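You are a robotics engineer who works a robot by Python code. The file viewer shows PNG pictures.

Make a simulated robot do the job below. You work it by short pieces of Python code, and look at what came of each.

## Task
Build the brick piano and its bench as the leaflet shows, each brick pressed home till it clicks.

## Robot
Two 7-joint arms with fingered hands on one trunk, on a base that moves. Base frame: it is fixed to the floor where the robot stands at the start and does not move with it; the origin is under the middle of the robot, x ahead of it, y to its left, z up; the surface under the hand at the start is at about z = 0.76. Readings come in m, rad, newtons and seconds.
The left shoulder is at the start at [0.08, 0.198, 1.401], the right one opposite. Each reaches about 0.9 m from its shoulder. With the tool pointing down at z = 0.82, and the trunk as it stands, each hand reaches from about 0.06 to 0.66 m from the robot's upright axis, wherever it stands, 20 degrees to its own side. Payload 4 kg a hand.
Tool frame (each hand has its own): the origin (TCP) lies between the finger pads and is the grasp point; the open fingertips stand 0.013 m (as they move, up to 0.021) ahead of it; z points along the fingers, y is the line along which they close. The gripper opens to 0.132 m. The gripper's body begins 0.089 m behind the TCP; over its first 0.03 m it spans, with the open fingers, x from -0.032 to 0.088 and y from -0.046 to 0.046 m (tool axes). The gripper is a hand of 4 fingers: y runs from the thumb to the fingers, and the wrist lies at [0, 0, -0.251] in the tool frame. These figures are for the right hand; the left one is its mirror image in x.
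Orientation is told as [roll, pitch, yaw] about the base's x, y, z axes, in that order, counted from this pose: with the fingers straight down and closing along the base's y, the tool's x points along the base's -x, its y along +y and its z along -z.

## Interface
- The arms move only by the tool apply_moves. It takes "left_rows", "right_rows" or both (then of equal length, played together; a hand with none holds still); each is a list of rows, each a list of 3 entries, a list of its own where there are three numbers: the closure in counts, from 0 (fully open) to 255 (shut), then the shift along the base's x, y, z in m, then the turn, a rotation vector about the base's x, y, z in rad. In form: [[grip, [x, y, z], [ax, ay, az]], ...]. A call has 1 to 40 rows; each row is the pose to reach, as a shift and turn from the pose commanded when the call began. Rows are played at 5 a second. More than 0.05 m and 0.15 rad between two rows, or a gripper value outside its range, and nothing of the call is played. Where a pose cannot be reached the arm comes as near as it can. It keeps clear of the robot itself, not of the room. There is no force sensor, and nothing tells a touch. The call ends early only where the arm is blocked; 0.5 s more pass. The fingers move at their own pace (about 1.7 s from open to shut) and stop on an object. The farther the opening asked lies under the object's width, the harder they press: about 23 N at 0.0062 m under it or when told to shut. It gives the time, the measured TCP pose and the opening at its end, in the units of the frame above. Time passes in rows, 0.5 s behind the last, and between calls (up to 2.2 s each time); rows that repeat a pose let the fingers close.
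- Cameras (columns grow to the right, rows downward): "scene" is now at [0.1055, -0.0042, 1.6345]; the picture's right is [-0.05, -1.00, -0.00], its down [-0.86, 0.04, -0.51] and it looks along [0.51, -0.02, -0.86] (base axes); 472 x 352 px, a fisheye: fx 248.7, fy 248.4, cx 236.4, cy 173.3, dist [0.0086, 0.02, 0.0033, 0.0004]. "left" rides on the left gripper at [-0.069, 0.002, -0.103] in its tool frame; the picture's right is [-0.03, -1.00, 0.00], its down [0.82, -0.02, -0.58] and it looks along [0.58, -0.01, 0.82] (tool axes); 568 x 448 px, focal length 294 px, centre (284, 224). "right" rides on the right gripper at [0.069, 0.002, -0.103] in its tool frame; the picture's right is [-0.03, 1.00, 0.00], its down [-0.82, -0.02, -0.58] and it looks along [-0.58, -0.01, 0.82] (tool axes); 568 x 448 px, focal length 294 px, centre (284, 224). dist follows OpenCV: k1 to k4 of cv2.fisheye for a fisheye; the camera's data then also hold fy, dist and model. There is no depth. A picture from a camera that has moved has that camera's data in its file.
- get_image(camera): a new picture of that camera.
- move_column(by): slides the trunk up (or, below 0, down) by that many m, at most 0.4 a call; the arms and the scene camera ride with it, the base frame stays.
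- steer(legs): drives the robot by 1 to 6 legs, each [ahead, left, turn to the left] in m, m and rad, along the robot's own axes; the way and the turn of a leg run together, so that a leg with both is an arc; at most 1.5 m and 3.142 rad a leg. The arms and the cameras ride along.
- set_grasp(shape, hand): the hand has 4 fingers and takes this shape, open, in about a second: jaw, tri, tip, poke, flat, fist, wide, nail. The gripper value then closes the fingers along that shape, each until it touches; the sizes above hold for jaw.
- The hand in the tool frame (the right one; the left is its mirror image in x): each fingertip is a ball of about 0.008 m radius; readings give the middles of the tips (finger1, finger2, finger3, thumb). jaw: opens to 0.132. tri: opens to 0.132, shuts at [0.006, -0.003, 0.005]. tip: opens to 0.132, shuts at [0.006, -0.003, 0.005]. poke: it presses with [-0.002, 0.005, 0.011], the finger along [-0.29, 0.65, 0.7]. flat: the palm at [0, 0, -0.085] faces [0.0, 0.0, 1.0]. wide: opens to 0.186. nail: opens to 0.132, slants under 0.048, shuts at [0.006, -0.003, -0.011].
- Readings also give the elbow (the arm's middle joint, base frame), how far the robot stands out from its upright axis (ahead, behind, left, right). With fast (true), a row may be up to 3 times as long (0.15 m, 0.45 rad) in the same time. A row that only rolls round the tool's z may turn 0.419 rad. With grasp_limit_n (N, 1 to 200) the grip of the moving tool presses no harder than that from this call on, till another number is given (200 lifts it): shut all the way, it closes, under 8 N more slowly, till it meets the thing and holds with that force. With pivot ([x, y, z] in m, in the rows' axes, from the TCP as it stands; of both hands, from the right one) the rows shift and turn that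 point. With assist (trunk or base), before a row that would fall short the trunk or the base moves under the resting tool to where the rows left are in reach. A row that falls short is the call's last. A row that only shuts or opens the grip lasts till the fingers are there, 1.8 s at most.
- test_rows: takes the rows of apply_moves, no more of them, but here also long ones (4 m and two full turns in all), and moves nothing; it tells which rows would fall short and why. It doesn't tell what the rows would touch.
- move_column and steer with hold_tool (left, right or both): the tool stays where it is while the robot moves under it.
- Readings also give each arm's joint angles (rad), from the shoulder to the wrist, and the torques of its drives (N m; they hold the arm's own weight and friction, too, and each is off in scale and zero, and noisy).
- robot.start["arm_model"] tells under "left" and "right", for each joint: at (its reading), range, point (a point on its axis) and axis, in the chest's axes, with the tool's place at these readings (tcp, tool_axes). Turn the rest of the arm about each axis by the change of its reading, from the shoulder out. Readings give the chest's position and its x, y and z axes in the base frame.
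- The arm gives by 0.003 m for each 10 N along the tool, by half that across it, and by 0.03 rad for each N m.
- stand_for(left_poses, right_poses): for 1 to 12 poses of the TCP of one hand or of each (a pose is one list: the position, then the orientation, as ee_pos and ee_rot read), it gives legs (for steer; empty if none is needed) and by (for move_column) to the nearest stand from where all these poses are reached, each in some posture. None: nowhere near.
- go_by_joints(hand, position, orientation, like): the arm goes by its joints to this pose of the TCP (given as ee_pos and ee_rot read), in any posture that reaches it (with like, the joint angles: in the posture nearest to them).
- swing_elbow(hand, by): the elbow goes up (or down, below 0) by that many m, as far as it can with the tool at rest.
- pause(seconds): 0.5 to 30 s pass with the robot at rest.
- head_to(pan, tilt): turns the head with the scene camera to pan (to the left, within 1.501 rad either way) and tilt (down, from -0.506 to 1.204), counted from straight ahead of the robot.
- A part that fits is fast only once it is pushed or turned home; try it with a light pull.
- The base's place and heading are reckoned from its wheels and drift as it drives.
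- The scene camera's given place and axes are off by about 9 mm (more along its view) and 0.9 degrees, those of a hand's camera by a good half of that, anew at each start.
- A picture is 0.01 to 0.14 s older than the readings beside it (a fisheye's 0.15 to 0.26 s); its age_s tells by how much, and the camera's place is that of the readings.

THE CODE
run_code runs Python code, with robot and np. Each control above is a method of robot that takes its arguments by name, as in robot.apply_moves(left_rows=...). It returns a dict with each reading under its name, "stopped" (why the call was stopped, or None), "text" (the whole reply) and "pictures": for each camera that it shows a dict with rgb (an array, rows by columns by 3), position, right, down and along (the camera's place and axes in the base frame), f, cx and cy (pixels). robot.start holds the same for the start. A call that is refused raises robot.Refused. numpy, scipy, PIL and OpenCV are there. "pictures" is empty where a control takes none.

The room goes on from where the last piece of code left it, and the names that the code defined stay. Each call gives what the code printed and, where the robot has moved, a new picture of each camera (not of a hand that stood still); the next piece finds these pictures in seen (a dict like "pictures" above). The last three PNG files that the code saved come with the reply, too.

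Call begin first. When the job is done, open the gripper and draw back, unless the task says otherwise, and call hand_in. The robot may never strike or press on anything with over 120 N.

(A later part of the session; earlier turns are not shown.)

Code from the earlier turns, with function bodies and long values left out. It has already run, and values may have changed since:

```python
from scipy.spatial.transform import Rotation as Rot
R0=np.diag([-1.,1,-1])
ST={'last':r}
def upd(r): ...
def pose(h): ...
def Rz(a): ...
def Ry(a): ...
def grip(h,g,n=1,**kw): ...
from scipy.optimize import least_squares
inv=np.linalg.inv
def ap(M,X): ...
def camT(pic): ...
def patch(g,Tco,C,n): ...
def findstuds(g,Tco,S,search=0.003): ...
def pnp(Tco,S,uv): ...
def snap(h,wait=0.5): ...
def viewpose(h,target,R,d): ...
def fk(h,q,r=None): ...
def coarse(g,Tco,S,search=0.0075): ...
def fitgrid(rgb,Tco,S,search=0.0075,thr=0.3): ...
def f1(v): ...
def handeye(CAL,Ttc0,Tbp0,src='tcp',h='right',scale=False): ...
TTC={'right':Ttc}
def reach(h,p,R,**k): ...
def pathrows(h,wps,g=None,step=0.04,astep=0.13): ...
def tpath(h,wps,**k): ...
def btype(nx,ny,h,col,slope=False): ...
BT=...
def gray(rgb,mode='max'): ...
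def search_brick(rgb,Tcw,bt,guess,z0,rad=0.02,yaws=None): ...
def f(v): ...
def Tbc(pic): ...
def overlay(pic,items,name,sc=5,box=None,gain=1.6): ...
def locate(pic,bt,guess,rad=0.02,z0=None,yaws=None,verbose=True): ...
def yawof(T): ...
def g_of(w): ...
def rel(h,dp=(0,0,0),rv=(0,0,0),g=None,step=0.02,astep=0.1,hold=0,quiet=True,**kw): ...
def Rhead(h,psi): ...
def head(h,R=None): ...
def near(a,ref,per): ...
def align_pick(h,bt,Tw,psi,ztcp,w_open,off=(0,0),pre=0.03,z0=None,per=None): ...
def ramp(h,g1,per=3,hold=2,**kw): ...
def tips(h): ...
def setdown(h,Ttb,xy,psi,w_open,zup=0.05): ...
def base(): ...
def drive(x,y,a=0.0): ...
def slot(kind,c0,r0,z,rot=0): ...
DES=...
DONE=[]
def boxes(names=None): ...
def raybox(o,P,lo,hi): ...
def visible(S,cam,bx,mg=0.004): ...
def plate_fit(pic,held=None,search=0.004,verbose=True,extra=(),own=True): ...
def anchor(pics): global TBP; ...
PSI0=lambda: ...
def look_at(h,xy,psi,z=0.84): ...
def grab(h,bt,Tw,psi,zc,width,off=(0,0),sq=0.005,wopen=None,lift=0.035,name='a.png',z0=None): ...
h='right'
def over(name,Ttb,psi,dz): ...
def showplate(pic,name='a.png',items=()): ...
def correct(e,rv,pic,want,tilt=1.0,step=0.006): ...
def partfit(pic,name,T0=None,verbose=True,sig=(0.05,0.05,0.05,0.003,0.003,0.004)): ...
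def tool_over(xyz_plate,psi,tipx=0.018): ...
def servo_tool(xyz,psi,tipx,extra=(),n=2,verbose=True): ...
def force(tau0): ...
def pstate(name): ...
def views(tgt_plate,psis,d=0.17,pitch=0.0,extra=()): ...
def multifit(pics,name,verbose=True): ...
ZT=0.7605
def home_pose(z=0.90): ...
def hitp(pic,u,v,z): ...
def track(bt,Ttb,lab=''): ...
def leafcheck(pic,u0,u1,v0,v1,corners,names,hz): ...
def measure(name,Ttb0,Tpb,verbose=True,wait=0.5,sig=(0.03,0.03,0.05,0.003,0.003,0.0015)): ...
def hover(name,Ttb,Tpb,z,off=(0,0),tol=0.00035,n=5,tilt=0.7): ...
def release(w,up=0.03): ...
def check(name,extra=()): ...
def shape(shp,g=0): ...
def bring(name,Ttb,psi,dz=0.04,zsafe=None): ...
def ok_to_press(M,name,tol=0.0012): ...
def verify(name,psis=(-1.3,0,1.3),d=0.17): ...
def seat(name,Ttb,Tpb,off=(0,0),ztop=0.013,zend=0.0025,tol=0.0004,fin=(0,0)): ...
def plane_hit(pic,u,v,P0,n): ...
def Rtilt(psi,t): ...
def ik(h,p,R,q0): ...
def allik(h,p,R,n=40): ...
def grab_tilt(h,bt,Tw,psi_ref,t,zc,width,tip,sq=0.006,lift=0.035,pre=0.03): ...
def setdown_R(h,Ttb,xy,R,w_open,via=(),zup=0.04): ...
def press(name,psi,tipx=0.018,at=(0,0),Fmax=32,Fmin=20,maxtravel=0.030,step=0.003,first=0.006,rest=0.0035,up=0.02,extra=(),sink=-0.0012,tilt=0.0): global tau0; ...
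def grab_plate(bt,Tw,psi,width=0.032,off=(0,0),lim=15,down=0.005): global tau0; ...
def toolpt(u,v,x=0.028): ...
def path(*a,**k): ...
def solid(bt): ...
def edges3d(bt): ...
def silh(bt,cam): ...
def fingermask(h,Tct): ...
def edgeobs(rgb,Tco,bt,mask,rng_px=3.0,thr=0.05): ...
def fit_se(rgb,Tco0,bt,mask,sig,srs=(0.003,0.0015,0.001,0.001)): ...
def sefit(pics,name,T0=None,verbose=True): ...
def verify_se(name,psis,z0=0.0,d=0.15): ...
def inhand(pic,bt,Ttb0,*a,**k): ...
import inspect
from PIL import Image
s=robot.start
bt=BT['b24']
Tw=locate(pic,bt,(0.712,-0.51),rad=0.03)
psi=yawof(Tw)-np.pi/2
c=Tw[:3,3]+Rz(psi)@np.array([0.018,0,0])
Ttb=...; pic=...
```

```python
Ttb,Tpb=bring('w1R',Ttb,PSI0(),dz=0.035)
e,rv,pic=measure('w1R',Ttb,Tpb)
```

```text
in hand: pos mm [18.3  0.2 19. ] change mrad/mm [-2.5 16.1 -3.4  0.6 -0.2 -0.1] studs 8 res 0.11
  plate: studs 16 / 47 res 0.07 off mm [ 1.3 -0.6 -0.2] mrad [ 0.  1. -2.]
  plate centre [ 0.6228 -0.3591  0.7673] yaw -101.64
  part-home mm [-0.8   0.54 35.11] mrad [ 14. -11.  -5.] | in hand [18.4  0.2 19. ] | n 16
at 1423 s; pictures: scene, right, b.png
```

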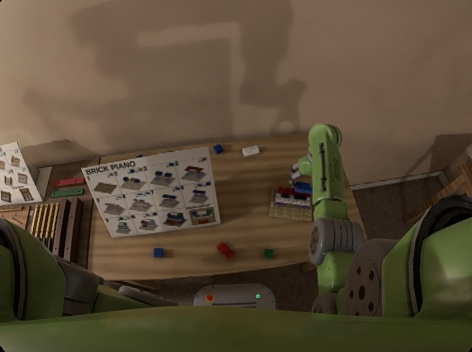

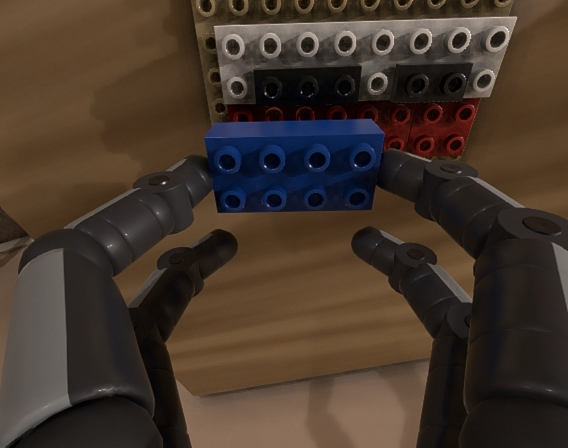

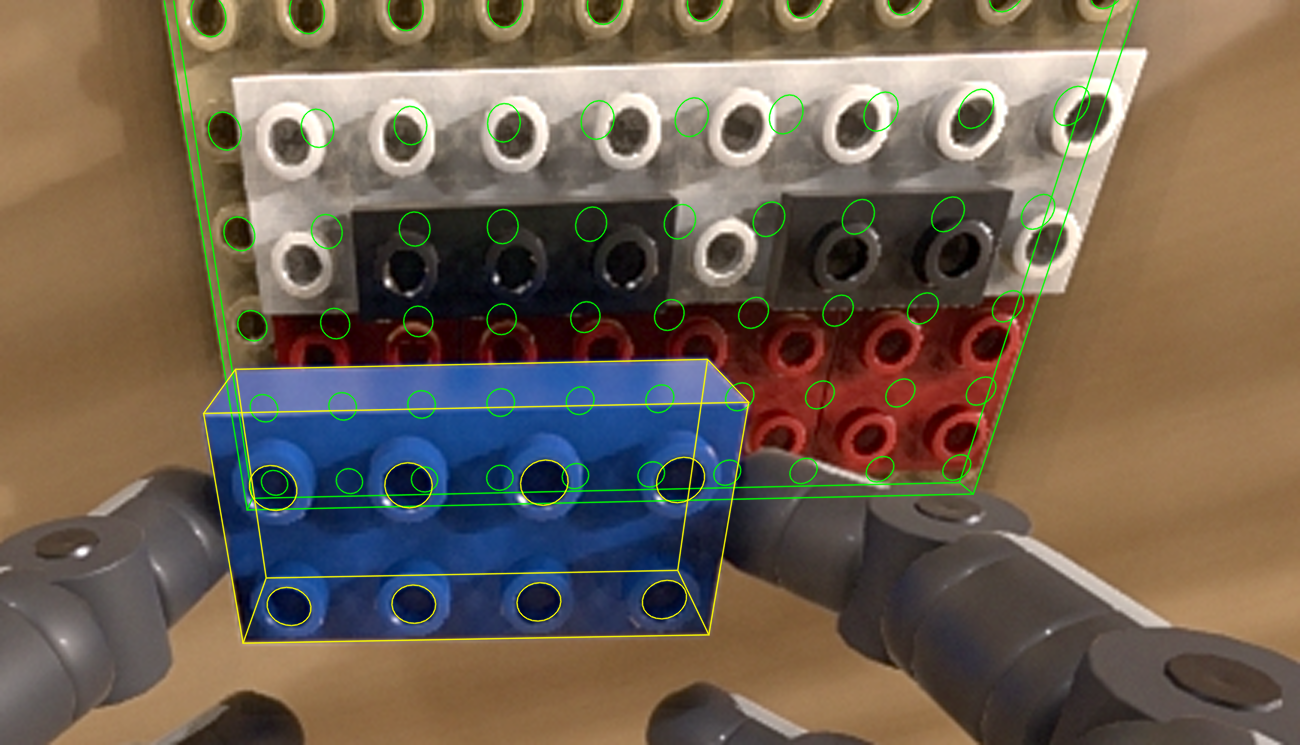

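```python
Ttb=pic['Ttb']
e,rv,pic=seat('w1R',Ttb,Tpb,off=(0,0.0018),ztop=0.017,fin=(0,0.0002))
```

```text
part-home mm [-0.22  0.53 34.8 ] mrad [ 13. -12.  -6.] | in hand [18.4 -0.4 19.3] | n 16
  part-home mm [ 1.04  1.92 16.89] mrad [ 8.  3. -1.] | in hand [18.4 -0.4 19.2] | n 15
  part-home mm [ 0.27  1.27 16.63] mrad [ -1. -10.  -0.] | in hand [18.4 -0.1 19.2] | n 16
  part-home mm [-0.32  2.59  5.6 ] mrad [-4. -4. -1.] | in hand [18.4 -0.2 19.4] | n 15
  part-home mm [-0.19  0.02  5.68] mrad [27. -3.  0.] | in hand [17.9 -0.3 18.9] | n 15
  part-home mm [ 0.15 -0.07  3.99] mrad [16. -8.  2.] | in hand [18.  -0.2 19.1] | n 15
  part-home mm [0.14 0.21 3.38] mrad [11. -5. -3.] | in hand [18.  -0.4 18.8] | n 15
at 1431 s; pictures: scene, right, a.png
```

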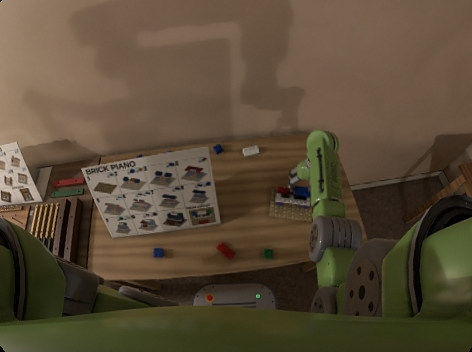

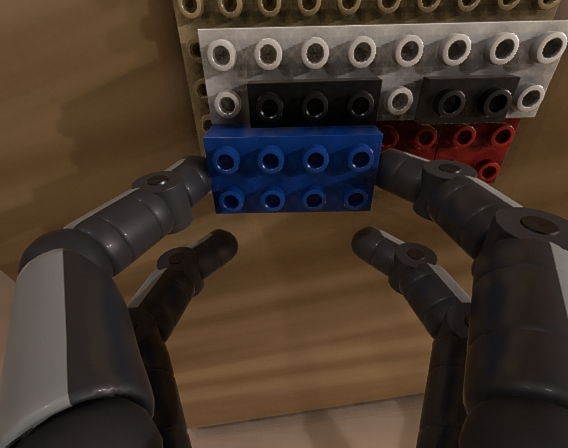

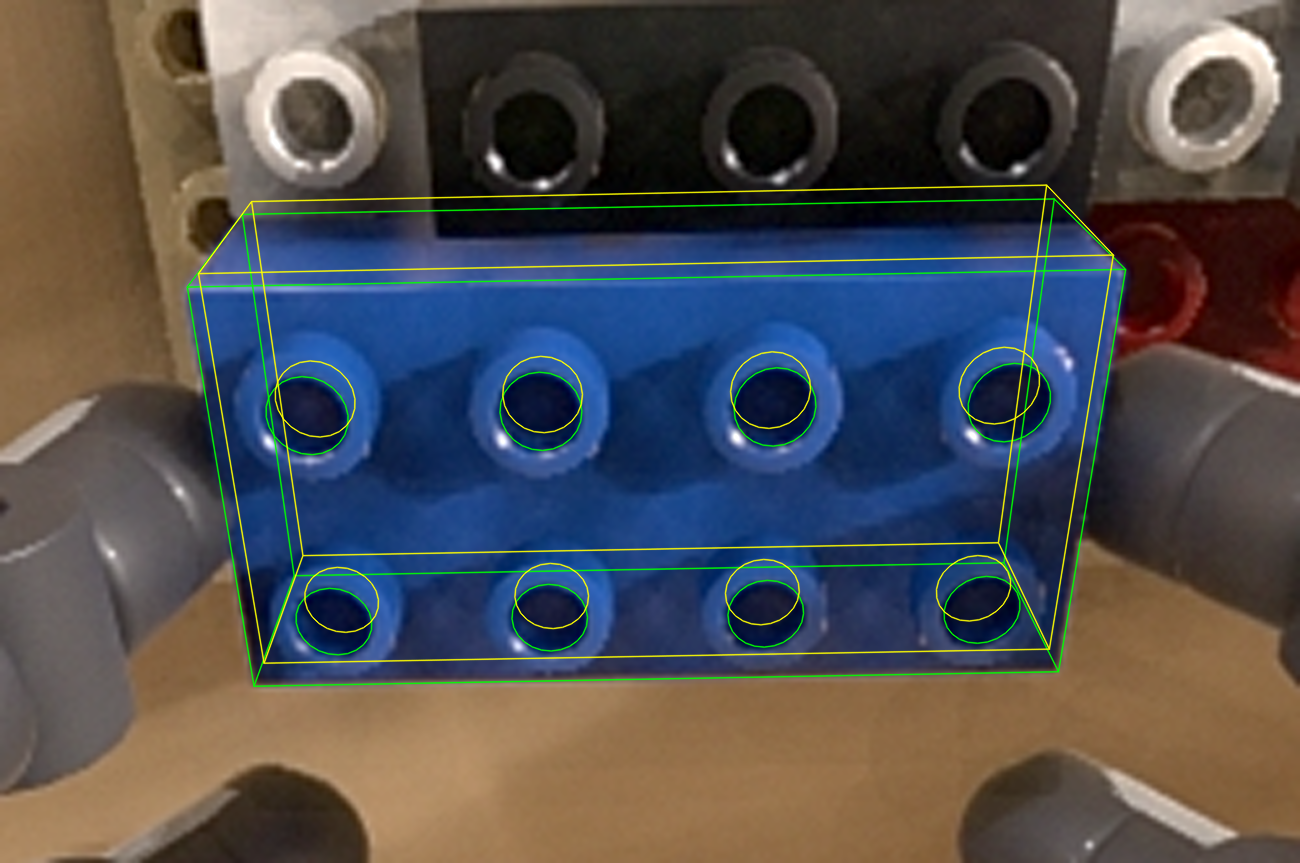

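```python
release(0.078,up=0.035)
M,pic=check('w1R')
if ok_to_press(M,'w1R'):
    shape('jaw',255)
    pic=press('w1R',PSI0()+np.pi/2,tipx=0,sink=-0.0004,Fmin=22)
    shape('jaw',0)
    V,M=verify('w1R',psis=(PSI0()+1.3,PSI0(),PSI0()-1.0))
```

```text
w1R vs home mm [-0.07  0.29  3.56] mrad [19.  3.  1.] studs 8
   stud offsets: lateral max 0.19, z 3.33..3.78
    6:(0.1 -0.9 3.4) 6N | 9:(-0.0 -0.8 2.9) 10N | 12:(0.1 -0.5 2.2) 13N | 15:(0.1 -1.3 0.2) 15N | 18:(-0.2 -1.2 -0.2) 16N | 21:(-0.2 -1.3 -0.6) 20N | 24:(-0.2 -1.5 -0.8) 25N
w1R vs home mm [ 0.01 -0.    0.1 ] mrad [-1.  3. -1.] stud z 0.02 0.18 res 0.09 n [8, 8, 8]
  plate centre [ 0.624  -0.358   0.7675] yaw -101.55
at 1464 s; pictures: scene, right, a.png
```

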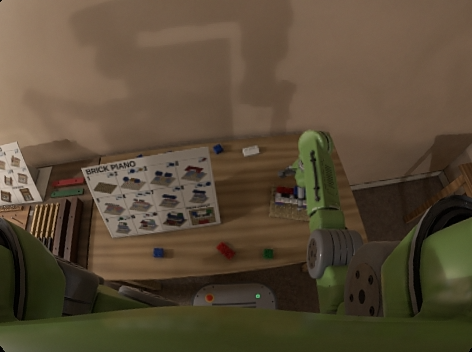

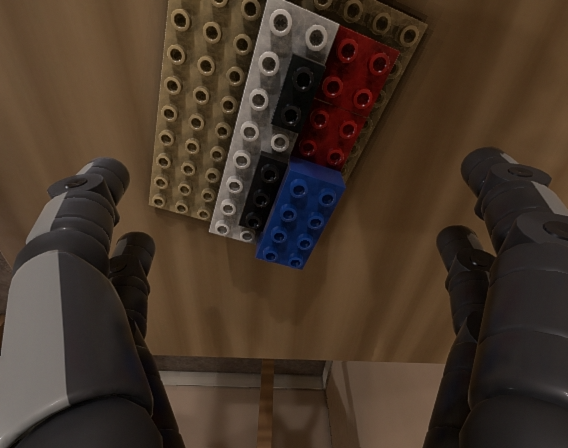

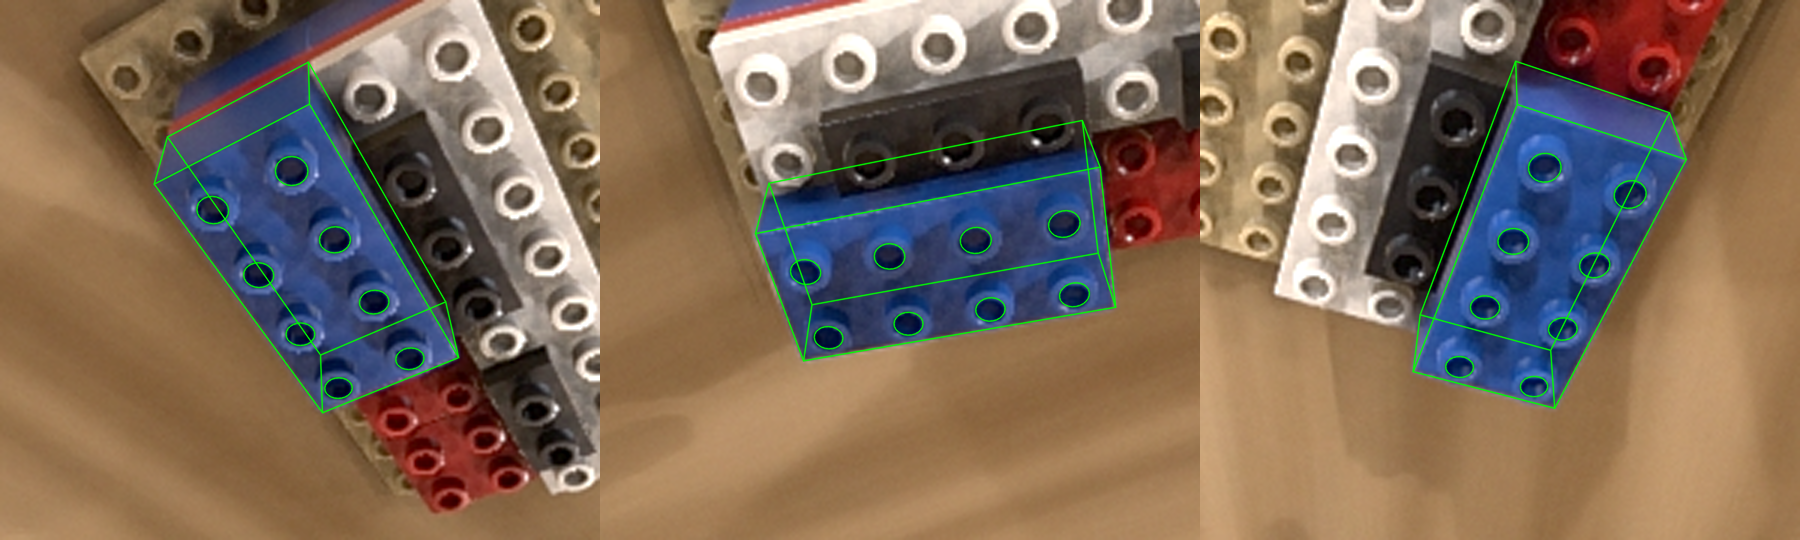

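```python
DONE.append('w1R')
home_pose()
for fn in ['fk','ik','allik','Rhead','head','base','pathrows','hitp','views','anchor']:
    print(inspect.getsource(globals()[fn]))
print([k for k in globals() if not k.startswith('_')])
for hh in ('left','right'):
    m=s['arm_model'][hh]; print(hh); 
    for k,v in m.items(): print(' ',k,v)
```

```text
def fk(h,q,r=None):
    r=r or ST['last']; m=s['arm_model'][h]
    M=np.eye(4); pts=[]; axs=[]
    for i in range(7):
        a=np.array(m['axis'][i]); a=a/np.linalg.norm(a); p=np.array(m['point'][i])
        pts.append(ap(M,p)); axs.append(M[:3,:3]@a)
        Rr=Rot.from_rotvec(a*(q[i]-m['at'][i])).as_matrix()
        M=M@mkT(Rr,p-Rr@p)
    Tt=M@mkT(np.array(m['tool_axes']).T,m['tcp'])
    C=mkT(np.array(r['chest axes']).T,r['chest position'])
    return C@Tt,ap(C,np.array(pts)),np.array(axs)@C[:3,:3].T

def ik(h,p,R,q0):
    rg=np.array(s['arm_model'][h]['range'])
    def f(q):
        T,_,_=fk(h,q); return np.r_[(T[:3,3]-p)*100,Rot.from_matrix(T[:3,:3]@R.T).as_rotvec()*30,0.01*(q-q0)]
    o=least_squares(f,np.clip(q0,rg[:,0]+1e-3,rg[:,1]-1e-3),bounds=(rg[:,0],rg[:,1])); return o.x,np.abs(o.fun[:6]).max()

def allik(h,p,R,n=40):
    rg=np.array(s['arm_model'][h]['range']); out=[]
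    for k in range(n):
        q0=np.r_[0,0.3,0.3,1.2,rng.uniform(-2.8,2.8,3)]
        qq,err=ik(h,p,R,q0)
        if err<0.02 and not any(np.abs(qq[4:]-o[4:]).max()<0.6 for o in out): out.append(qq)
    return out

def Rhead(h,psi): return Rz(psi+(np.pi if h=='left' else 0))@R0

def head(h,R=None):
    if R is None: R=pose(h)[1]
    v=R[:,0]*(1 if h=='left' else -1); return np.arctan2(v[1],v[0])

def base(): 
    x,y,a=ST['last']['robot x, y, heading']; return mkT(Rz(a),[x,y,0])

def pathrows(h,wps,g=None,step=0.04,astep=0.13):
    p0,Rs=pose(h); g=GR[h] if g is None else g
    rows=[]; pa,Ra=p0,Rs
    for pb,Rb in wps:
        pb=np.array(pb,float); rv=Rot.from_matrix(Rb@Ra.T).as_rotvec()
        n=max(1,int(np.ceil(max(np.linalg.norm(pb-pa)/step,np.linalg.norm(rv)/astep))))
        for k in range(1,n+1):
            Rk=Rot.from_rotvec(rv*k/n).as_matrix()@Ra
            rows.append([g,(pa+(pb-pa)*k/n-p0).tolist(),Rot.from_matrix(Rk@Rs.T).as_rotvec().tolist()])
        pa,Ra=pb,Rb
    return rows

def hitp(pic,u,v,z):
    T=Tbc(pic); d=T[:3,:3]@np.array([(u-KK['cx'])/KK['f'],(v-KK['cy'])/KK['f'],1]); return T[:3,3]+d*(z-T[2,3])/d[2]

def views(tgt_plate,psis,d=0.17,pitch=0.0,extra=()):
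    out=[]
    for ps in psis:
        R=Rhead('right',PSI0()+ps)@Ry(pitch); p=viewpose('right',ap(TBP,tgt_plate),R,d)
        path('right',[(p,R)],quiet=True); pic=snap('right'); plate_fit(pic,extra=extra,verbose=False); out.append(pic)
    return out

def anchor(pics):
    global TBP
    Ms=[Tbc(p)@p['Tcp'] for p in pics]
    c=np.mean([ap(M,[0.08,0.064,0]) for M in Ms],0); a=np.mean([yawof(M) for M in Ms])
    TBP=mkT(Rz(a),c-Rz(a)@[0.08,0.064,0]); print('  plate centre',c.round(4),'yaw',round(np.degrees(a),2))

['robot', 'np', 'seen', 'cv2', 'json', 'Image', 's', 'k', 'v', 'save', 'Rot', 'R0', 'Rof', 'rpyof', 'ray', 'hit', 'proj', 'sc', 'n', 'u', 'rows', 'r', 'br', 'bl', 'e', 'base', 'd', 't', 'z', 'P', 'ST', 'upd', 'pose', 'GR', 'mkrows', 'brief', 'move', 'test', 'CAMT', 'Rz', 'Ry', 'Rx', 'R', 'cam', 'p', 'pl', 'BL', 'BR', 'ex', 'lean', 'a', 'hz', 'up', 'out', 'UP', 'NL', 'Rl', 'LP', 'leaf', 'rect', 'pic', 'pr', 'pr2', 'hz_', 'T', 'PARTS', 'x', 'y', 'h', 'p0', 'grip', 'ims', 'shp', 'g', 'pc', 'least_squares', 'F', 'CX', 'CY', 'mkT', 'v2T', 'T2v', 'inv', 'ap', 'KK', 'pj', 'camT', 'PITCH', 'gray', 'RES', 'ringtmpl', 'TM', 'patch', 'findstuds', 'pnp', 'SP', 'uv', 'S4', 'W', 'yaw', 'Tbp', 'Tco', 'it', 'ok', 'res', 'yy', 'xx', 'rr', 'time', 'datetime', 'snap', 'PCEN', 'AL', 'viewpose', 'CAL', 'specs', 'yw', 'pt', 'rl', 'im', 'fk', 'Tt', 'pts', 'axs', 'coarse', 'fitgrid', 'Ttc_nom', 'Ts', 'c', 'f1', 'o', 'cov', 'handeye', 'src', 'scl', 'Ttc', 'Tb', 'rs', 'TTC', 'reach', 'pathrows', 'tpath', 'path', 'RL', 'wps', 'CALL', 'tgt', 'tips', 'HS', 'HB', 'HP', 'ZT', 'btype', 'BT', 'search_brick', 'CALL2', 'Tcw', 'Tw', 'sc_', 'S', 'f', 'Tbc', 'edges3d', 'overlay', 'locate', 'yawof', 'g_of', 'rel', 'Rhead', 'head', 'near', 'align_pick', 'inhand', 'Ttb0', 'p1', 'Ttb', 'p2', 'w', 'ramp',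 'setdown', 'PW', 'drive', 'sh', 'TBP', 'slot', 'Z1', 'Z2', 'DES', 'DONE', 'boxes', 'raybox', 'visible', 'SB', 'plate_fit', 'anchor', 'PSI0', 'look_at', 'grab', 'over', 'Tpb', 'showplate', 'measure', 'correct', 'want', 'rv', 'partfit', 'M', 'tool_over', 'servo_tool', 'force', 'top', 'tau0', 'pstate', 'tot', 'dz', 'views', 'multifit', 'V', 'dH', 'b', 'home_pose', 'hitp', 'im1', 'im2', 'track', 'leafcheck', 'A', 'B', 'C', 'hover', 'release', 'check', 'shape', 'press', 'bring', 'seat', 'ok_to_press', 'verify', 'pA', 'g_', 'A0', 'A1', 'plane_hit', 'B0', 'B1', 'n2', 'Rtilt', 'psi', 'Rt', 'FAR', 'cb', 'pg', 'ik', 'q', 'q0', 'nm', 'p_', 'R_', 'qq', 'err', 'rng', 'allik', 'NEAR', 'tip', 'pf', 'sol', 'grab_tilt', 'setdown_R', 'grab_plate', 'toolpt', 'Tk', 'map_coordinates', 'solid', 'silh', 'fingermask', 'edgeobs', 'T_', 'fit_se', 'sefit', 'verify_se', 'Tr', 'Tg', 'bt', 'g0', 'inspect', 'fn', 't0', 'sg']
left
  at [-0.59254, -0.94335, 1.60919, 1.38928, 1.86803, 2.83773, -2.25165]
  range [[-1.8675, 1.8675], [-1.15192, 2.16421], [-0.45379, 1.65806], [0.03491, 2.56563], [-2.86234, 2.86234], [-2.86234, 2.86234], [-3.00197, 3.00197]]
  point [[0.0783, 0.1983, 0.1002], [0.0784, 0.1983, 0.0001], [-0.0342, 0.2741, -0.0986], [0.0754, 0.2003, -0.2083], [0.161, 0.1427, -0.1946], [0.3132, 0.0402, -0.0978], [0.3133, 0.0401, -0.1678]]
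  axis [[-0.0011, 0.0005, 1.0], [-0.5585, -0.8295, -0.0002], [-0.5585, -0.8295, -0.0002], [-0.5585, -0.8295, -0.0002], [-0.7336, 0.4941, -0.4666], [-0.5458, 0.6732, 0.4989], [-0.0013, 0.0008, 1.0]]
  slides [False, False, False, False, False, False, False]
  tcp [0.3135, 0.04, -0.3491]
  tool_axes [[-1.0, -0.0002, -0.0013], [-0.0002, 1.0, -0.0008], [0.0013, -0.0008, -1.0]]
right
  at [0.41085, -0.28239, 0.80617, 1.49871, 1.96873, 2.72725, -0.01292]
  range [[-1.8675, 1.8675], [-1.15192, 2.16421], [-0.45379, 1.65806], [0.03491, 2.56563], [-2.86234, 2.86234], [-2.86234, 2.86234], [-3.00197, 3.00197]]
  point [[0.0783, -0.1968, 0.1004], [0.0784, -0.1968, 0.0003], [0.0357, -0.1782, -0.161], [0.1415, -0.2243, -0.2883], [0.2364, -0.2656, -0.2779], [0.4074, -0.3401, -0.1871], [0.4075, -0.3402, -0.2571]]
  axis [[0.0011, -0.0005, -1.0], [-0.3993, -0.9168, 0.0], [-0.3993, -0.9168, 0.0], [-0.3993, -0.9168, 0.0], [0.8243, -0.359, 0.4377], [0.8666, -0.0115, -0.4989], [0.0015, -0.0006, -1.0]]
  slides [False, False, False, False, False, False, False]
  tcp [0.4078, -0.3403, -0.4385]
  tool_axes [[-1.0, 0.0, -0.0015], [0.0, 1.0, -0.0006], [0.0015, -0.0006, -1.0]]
at 1467 s; pictures: scene, right
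```

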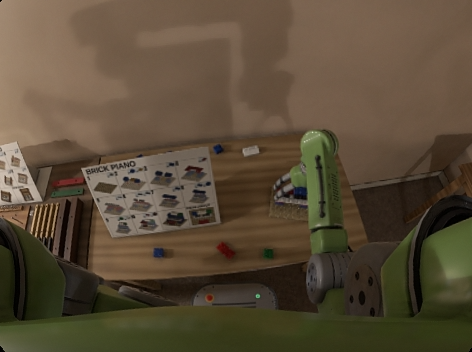

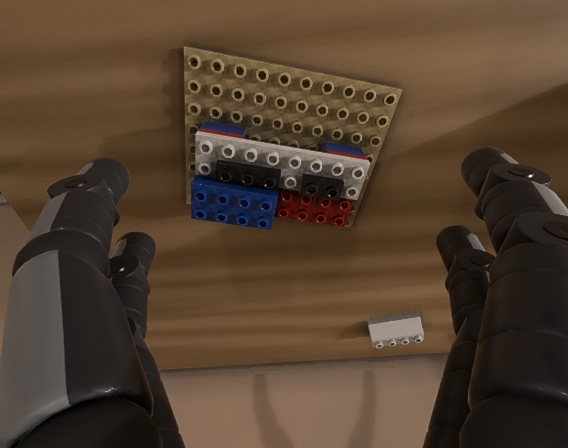

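```python
LEAF=np.array([[0.556,-0.084,0.765],[0.50,0.34,0.765],[0.636,0.365,1.027],[0.701,-0.06,1.027]])
uu,vv=np.meshgrid(np.linspace(0,1,45),np.linspace(0,1,31))
LPTS=((LEAF[0]*(1-uu[...,None])+LEAF[1]*uu[...,None])*(1-vv[...,None])+(LEAF[3]*(1-uu[...,None])+LEAF[2]*uu[...,None])*vv[...,None]).reshape(-1,3)
def segd(P,a,b):
    t=np.clip((P-a)@(b-a)/((b-a)@(b-a)),0,1); return np.linalg.norm(P-(a+t[:,None]*(b-a)),axis=1).min()
def armclear(hh,q=None,r=None):
    r=r or ST['last']; q=r[hh+'_joint angles'] if q is None else q
    T,pts,axs=fk(hh,q,r); fa=pts[5]-pts[4]; fa/=np.linalg.norm(fa)
    return dict(elbow=segd(LPTS,pts[3]-0.04*axs[3],pts[3]+0.04*axs[3]),fore=segd(LPTS,pts[4]-0.08*fa,pts[5]),hand=segd(LPTS,pts[5],T[:3,3]),slope=np.degrees(np.arcsin(-fa[2])))
def fake(x,y,a,z=1.43): return {'chest axes':Rz(a).T.tolist(),'chest position':[x,y,z]}
def ik2(hh,p,R,q0,r,w3=0.0,j3=0.0):
    rg=np.array(s['arm_model'][hh]['range'])
    def f(q):
        T,_,_=fk(hh,q,r); return np.r_[(T[:3,3]-p)*100,Rot.from_matrix(T[:3,:3]@R.T).as_rotvec()*30,0.01*(q-q0),w3*(q[2]-j3)]
    o=least_squares(f,np.clip(q0,rg[:,0]+1e-3,rg[:,1]-1e-3),bounds=(rg[:,0],rg[:,1])); return o.x,np.abs(o.fun[:6]).max()
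for nm,xy,ya in (('b24b',(0.839,0.13),19.5),('b24c',(0.83,0.255),39),('brown',(0.78,0.385),0)):
    for bx in (0.24,0.27,0.30,0.33):
        r=fake(bx,0.03,0); out=[]
        for j3 in (-0.3,0.2,0.7):
            q,err=ik2('left',np.array([*xy,ZT+0.02]),Rhead('left',np.radians(ya)),np.array([0,0.6,0.2,0.4,1.2,1.3,-1.0]),r,0.1,j3)
            c=armclear('left',q,r); out.append('err %.2f J3 %.2f J4 %.2f fore %.3f elb %.3f sl %.0f'%(err,q[2],q[3],c['fore'],c['elbow'],c['slope']))
        print(nm,bx,' | '.join(out))
```

```text
b24b 0.24 err 0.87 J3 -0.21 J4 0.33 fore 0.090 elb 0.208 sl 31 | err 0.87 J3 -0.21 J4 0.33 fore 0.090 elb 0.208 sl 31 | err 0.87 J3 -0.21 J4 0.33 fore 0.090 elb 0.208 sl 31
b24b 0.27 err 0.00 J3 -0.29 J4 0.07 fore 0.115 elb 0.232 sl 41 | err 0.00 J3 -0.23 J4 0.03 fore 0.115 elb 0.232 sl 41 | err 0.00 J3 -0.22 J4 0.03 fore 0.115 elb 0.232 sl 41
b24b 0.3 err 0.73 J3 -0.45 J4 0.03 fore 0.130 elb 0.242 sl 46 | err 0.73 J3 -0.45 J4 0.03 fore 0.130 elb 0.242 sl 46 | err 0.73 J3 -0.45 J4 0.03 fore 0.130 elb 0.242 sl 46
b24b 0.33 err 0.00 J3 -0.29 J4 1.18 fore 0.039 elb 0.135 sl 11 | err 0.00 J3 0.21 J4 0.87 fore 0.044 elb 0.140 sl 13 | err 0.00 J3 0.71 J4 0.34 fore 0.070 elb 0.168 sl 22
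b24c 0.24 err 0.11 J3 -0.21 J4 0.33 fore 0.095 elb 0.205 sl 31 | err 0.11 J3 -0.21 J4 0.33 fore 0.095 elb 0.205 sl 31 | err 0.11 J3 -0.20 J4 0.32 fore 0.095 elb 0.205 sl 31
b24c 0.27 err 0.28 J3 -0.45 J4 0.03 fore 0.129 elb 0.244 sl 45 | err 0.28 J3 -0.45 J4 0.03 fore 0.129 elb 0.244 sl 45 | err 0.28 J3 -0.45 J4 0.03 fore 0.129 elb 0.244 sl 45
b24c 0.3 err 0.00 J3 -0.29 J4 1.11 fore 0.042 elb 0.152 sl 12 | err 0.00 J3 0.21 J4 0.80 fore 0.048 elb 0.157 sl 14 | err 0.00 J3 0.72 J4 0.20 fore 0.079 elb 0.186 sl 25
b24c 0.33 err 0.00 J3 -0.29 J4 1.28 fore 0.033 elb 0.146 sl 9 | err 0.00 J3 0.21 J4 0.99 fore 0.038 elb 0.149 sl 11 | err 0.00 J3 0.71 J4 0.51 fore 0.060 elb 0.167 sl 18
brown 0.24 err 0.00 J3 -0.29 J4 0.83 fore 0.052 elb 0.182 sl 19 | err 0.00 J3 0.20 J4 0.49 fore 0.059 elb 0.189 sl 22 | err 0.00 J3 0.43 J4 0.03 fore 0.082 elb 0.214 sl 32
brown 0.27 err 0.00 J3 -0.29 J4 1.06 fore 0.039 elb 0.170 sl 13 | err 0.00 J3 0.20 J4 0.76 fore 0.044 elb 0.174 sl 15 | err 0.00 J3 0.68 J4 0.17 fore 0.070 elb 0.199 sl 26
brown 0.3 err 0.00 J3 -0.29 J4 1.23 fore 0.030 elb 0.162 sl 10 | err 0.00 J3 0.20 J4 0.94 fore 0.035 elb 0.165 sl 12 | err 0.00 J3 0.69 J4 0.47 fore 0.054 elb 0.181 sl 19
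brown 0.33 err 0.00 J3 -0.29 J4 1.37 fore 0.025 elb 0.156 sl 8 | err 0.00 J3 0.20 J4 1.09 fore 0.028 elb 0.159 sl 9 | err 0.00 J3 0.69 J4 0.66 fore 0.045 elb 0.171 sl 16
at 1467 s; pictures: none, as the robot has not moved
```

```python
B=base()
path('right',[(ap(B,[0.38,-0.36,0.93]),Rhead('right',0))],quiet=True)
drive(0.05,0.03)
upr=ST['last']['trunk travel left (down, up)'][1]; print(upr)
r=upd(robot.move_column(by=float(upr)-0.002)); print(r['chest position'],r['trunk travel left (down, up)'])
p,R=pose('left'); print(p,np.degrees(head('left')))
for zz in (1.07,1.08,1.10,1.12):
    print(zz,tpath('left',[([0.45,0.45,zz],Rhead('left',0.8)),([0.59,0.22,zz],Rhead('left',0.35))]))
```

```text
base [0.0492, 0.0319, -0.009] None
0.057
[0.0509, 0.0324, 1.4248] [-0.838, 0.002]
[0.2305 0.5994 1.0871] 74.28928679836312
1.07 every row is in reach
1.08 every row is in reach
1.1 every row is in reach
1.12 left hand would fall short: row 4, 5, 6, 7, 8 (row 4: joint 3, 6 at its end (1 is at the shoulder); short by 0.01 m and 0.017 rad; another posture of the arm reaches the last pose; with assist the robot looks for a place from which the rows are in reach)
at 1472 s; pictures: scene, right, left
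```

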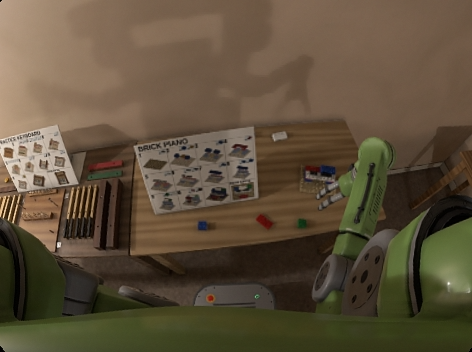

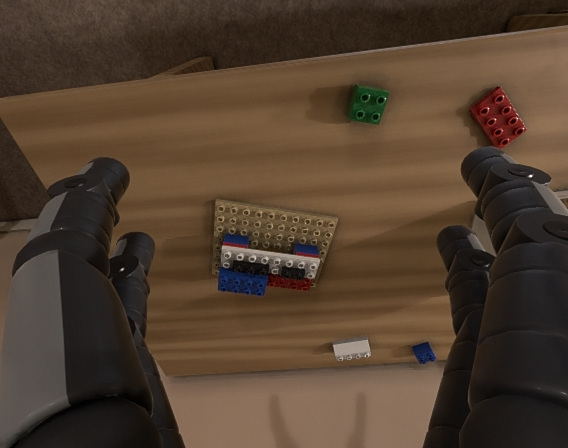

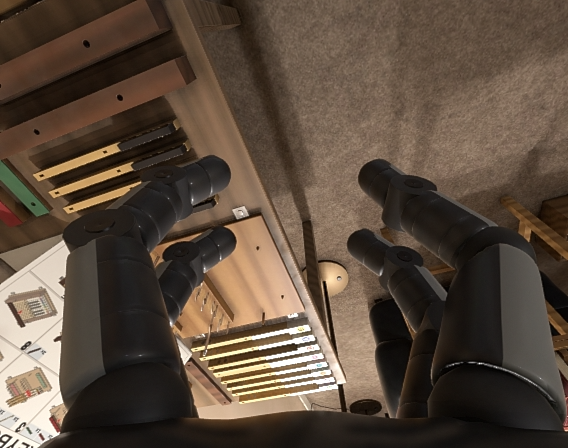

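```python
r=path('left',[([0.45,0.45,1.09],Rhead('left',0.8)),([0.59,0.22,1.09],Rhead('left',0.35))],quiet=True,step=0.03)
print(pose('left')[0],r['left_joint angles'],r['stands out'],armclear('left'))
r=drive(0.20,0.03); print(pose('left')[0],r['stands out'],r['chest position'],armclear('left'))
```

```text
[0.5909 0.2193 1.0927] [-0.014, -0.04, 1.316, 0.719, 2.03, 2.656, 0.829] [0.599, 0.275, 0.275, 0.445] {'elbow': np.float64(0.41584805874385766), 'fore': np.float64(0.3163801548566664), 'hand': np.float64(0.09499344651774054), 'slope': np.float64(-24.247688394994757)}
base [0.1988, 0.0304, 0.006] None
[0.7388 0.2268 1.0945] [0.599, 0.275, 0.275, 0.446] [0.2029, 0.0322, 1.4339] {'elbow': np.float64(0.30381164852079723), 'fore': np.float64(0.2574031620210279), 'hand': np.float64(0.10586570254076559), 'slope': np.float64(-24.45992646331683)}
at 1479 s; pictures: scene, right, left
```

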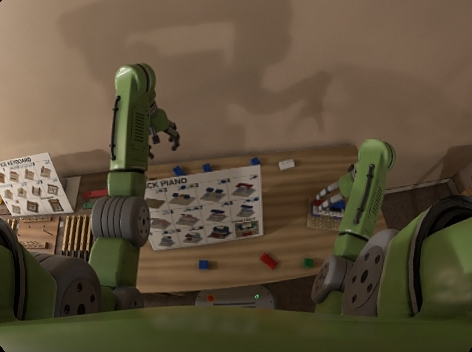

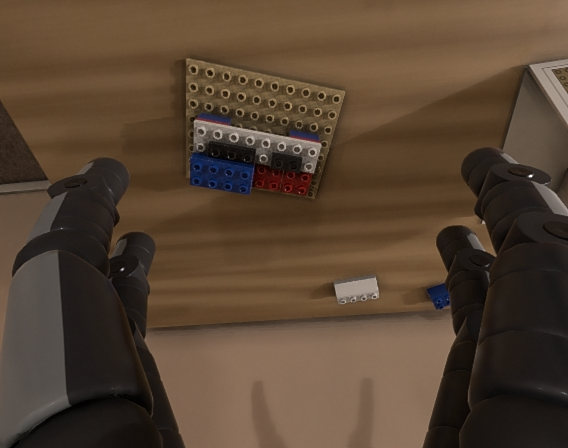

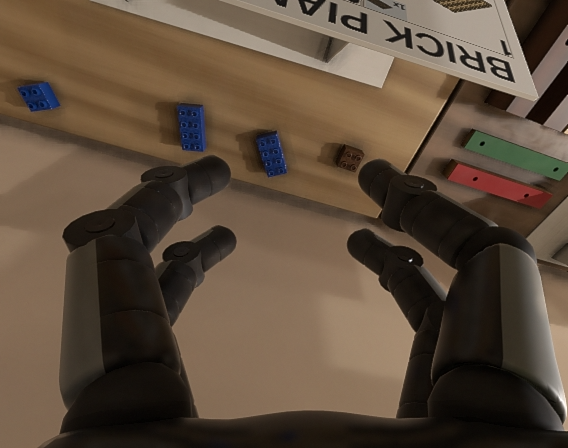

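```python
pic=snap('left')
HID={}
for nm,k,uv in (('b24b','b24',(192,128)),('b24c','b24',(271,154)),('brown','brown',(349,158)),('b22d','b22',(38,97))):
    g0=hitp(pic,*uv,ZT+0.015); HID[nm]=locate(pic,BT[k],g0[:2],rad=0.012)
for uv in ((20,120),(100,139),(200,170),(280,195),(370,222)):
    print('edge',uv,hitp(pic,*uv,ZT).round(3))
for uv in ((222,0),(380,58),(536,98)):
    print('leaf top',uv,hitp(pic,*uv,1.027).round(3))
for uv in ((385,86),(300,62),(155,18)): print('foot',hitp(pic,*uv,ZT+0.003).round(3))
im=Image.fromarray(pic['rgb']).crop((0,0,568,260)).resize((1704,780),Image.BICUBIC); im.save('a.png')
```

```text
found [0.8423 0.1203] yaw 17.1 score 0.43 studs 8 / 8 res 0.09
  found [0.8361 0.2433] yaw 36.4 score 0.41 studs 8 / 8 res 0.05
  found [0.7964 0.357 ] yaw 3.0 score 0.38 studs 4 / 4 res 0.05
  found [ 0.8798 -0.0846] yaw 119.8 score 0.34 studs 4 / 4 res 0.05
edge (20, 120) [ 0.931 -0.119  0.76 ]
edge (100, 139) [ 0.916 -0.008  0.76 ]
edge (200, 170) [0.909 0.145 0.76 ]
edge (280, 195) [0.903 0.283 0.76 ]
edge (370, 222) [0.893 0.457 0.76 ]
leaf top (222, 0) [0.676 0.164 1.027]
leaf top (380, 58) [0.668 0.248 1.027]
leaf top (536, 98) [0.652 0.342 1.027]
foot [0.688 0.353 0.764]
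foot [0.706 0.233 0.763]
foot [0.729 0.048 0.764]
at 1480 s; pictures: scene, a.png
```

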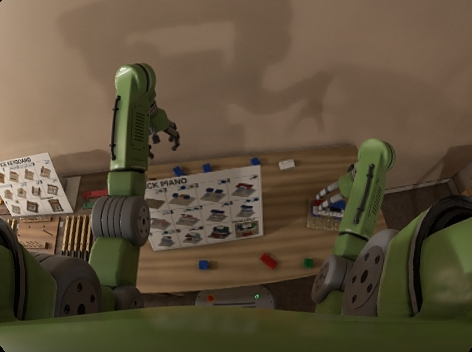

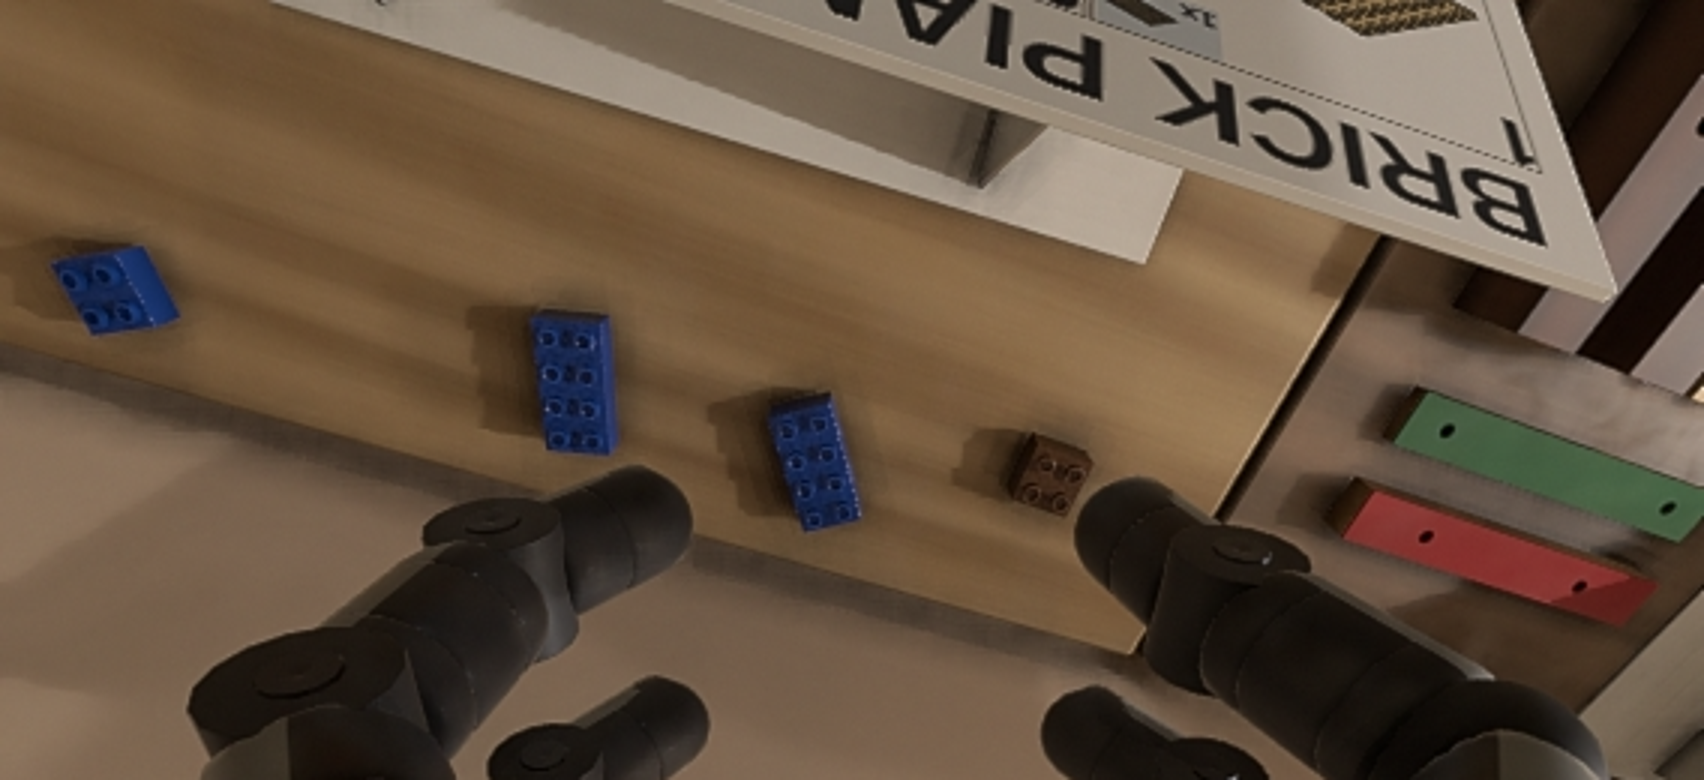

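```python
for uv in ((0,115),(140,154),(233,177),(377,218)): print('edge',hitp(pic,*uv,ZT).round(3))
LEAF[:,0]+=0.011
LPTS=((LEAF[0]*(1-uu[...,None])+LEAF[1]*uu[...,None])*(1-vv[...,None])+(LEAF[3]*(1-uu[...,None])+LEAF[2]*uu[...,None])*vv[...,None]).reshape(-1,3)
Rw=Rz(np.radians(98))@Ry(-0.8)@R0
pw=np.array([0.70,-0.38,1.03])-Rw@TTC['right'][:3,3]; print(pw)
print(tpath('right',[(pw,Rw)]))
for t_ in (0.6,0.7):
    Rw_=Rz(np.radians(98))@Ry(-t_)@R0; print(tpath('right',[(np.array([0.70,-0.38,1.03])-Rw_@TTC['right'][:3,3],Rw_)]))
```

```text
edge [ 0.934 -0.145  0.76 ]
edge [0.918 0.051 0.76 ]
edge [0.901 0.199 0.76 ]
edge [0.881 0.464 0.76 ]
[ 0.68096263 -0.26070152  1.0067766 ]
every row is in reach
every row is in reach
every row is in reach
at 1480 s; pictures: scene
```

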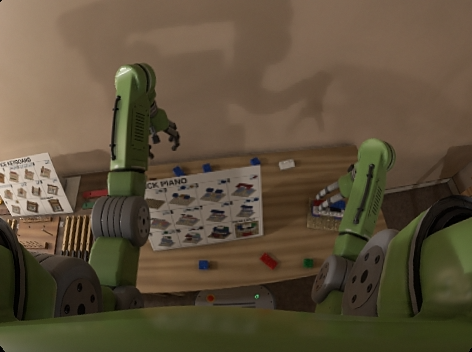

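```python
path('right',[(pw,Rw)],quiet=True)
drive(0.235,0.03)
def wallx(y): return 0.924-0.105*y
def status(hh='left'):
    r=ST['last']; c=armclear(hh); p=pose(hh)[0]; T,pts,_=fk(hh,r[hh+'_joint angles'])
    print('  p',p.round(3),'fore %.3f slope %.0f hand %.3f'%(c['fore'],c['slope'],c['hand']),'wall gap %.3f'%(wallx(pts[5][1])-r['robot x, y, heading'][0]-r['stands out'][0]),'chest z',r['chest position'][2],'q',np.round(r[hh+'_joint angles'],2))
    return c
def descend(hh,p,R,dz=0.03,lim=0.058):
    p0,Ra=pose(hh); n=max(1,int(np.ceil(np.linalg.norm(p-p0)/dz))); rv=Rot.from_matrix(R@Ra.T).as_rotvec()
    for k in range(1,n+1):
        path(hh,[(p0+(p-p0)*k/n,Rot.from_rotvec(rv*k/n).as_matrix()@Ra)],quiet=True,step=0.015)
        c=status(hh)
        if c['fore']<lim: raise RuntimeError('forearm near the leaflet')
Rl_=lambda ps,t:Rz(ps)@Ry(t)@Rz(np.pi)@R0
Tw=HID['b24b']; ps=yawof(Tw); Rg=Rl_(ps,-0.06)
pg=Tw[:3,3]+[0,0,0.014]-Rg@np.array([0.008,0,0.005]); print(pg)
status()
path('left',[([0.79,0.13,1.09],Rg)],quiet=True,step=0.02); status()
descend('left',np.array([pg[0]-0.012,pg[1],0.90]),Rg)
```

```text
base [0.2394, 0.0318, -0.002] None
[0.8343403  0.11790127 0.77901129]
  p [0.776 0.223 1.094] fore 0.243 slope -25 hand 0.126 wall gap 0.062 chest z 1.4257 q [-0.02 -0.03  1.34  0.69  2.01  2.68  0.81]
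  p [0.792 0.129 1.091] fore 0.238 slope -25 hand 0.126 wall gap 0.070 chest z 1.4306 q [-0.22  0.05  1.2   0.77  2.07  2.57  1.03]
  p [0.797 0.126 1.064] fore 0.221 slope -23 hand 0.119 wall gap 0.065 chest z 1.4307 q [-0.22  0.07  1.09  0.82  2.13  2.49  1.1 ]
  p [0.8   0.128 1.036] fore 0.204 slope -21 hand 0.115 wall gap 0.063 chest z 1.4306 q [-0.22  0.08  0.99  0.86  2.2   2.4   1.17]
  p [0.806 0.123 1.009] fore 0.188 slope -18 hand 0.117 wall gap 0.060 chest z 1.4306 q [-0.23  0.12  0.88  0.88  2.27  2.31  1.24]
  p [0.809 0.122 0.981] fore 0.171 slope -14 hand 0.118 wall gap 0.057 chest z 1.4305 q [-0.23  0.15  0.79  0.88  2.32  2.21  1.31]
  p [0.815 0.123 0.956] fore 0.155 slope -10 hand 0.123 wall gap 0.050 chest z 1.4305 q [-0.23  0.2   0.69  0.87  2.39  2.11  1.37]
  p [0.816 0.117 0.926] fore 0.136 slope -6 hand 0.122 wall gap 0.049 chest z 1.4306 q [-0.23  0.22  0.6   0.86  2.46  1.99  1.44]
  p [0.823 0.12  0.899] fore 0.120 slope -2 hand 0.127 wall gap 0.042 chest z 1.4305 q [-0.23  0.29  0.51  0.8   2.51  1.88  1.5 ]
at 1493 s; pictures: scene, right, left
```

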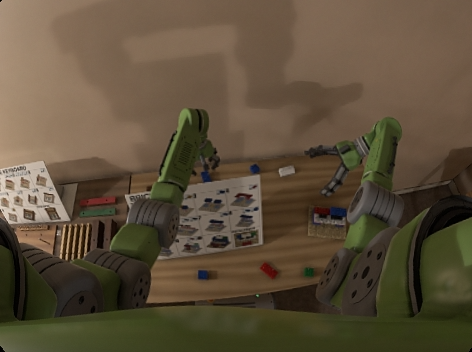

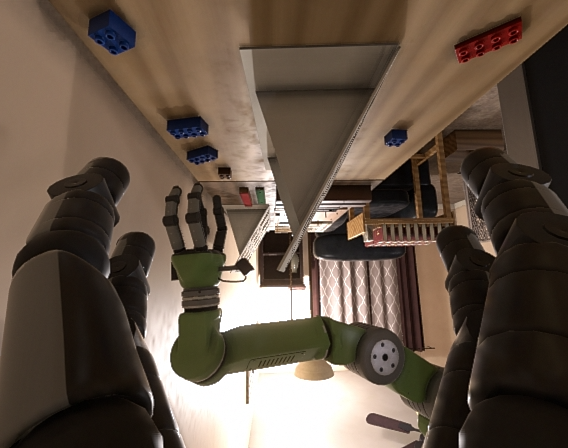

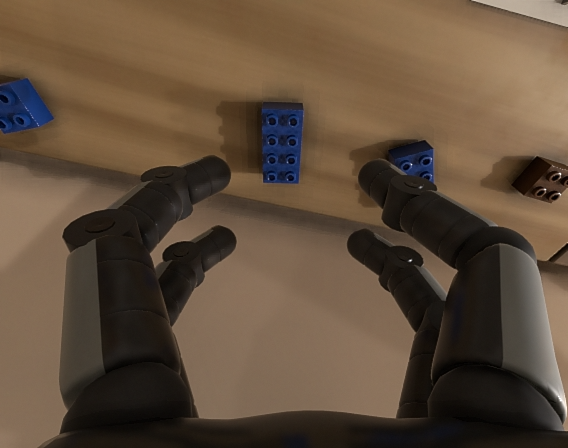

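```python
def side(name='b.png'):
    p=robot.get_image(camera='right')['pictures']['right']
    Image.fromarray(p['rgb'][::-1,::-1]).crop((130,40,470,360)).resize((1020,960),Image.BICUBIC).save(name)
bt=BT['b24']
pic=snap('left'); Tw=locate(pic,bt,Tw[:2,3],rad=0.012,yaws=yawof(Tw)+np.radians(np.arange(-6,6.1,1.5)))
ps=yawof(Tw); Rg=Rl_(ps,-0.06); pg=Tw[:3,3]+[0,0,0.014]-Rg@np.array([0.008,0,0.005])
grip('left',g_of(0.046),2)
descend('left',pg+[0,0,0.03],Rg,dz=0.025)
side()
print(tpath('left',[(pg,Rg)]))
```

```text
found [0.844  0.1201] yaw 17.3 score 0.55 studs 8 / 8 res 0.11
  p [0.825 0.119 0.877] fore 0.107 slope 2 hand 0.129 wall gap 0.040 chest z 1.4305 q [-0.23  0.34  0.43  0.76  2.56  1.78  1.55]
  p [0.829 0.118 0.854] fore 0.094 slope 7 hand 0.130 wall gap 0.036 chest z 1.4305 q [-0.23  0.41  0.34  0.7   2.6   1.67  1.6 ]
  p [0.833 0.118 0.831] fore 0.086 slope 12 hand 0.136 wall gap 0.031 chest z 1.4305 q [-0.23  0.51  0.23  0.62  2.66  1.56  1.65]
  p [0.836 0.118 0.811] fore 0.078 slope 18 hand 0.136 wall gap 0.029 chest z 1.4305 q [-0.22  0.61  0.12  0.52  2.71  1.42  1.7 ]
left hand would fall short: row 1 (row 1: the arm is stretched; short by 0.006 m and 0.0 rad; the last pose is in reach with the trunk moved by -0.1 m; with assist the robot looks for a place from which the rows are in reach)
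at 1498 s; pictures: scene, left, b.png
```

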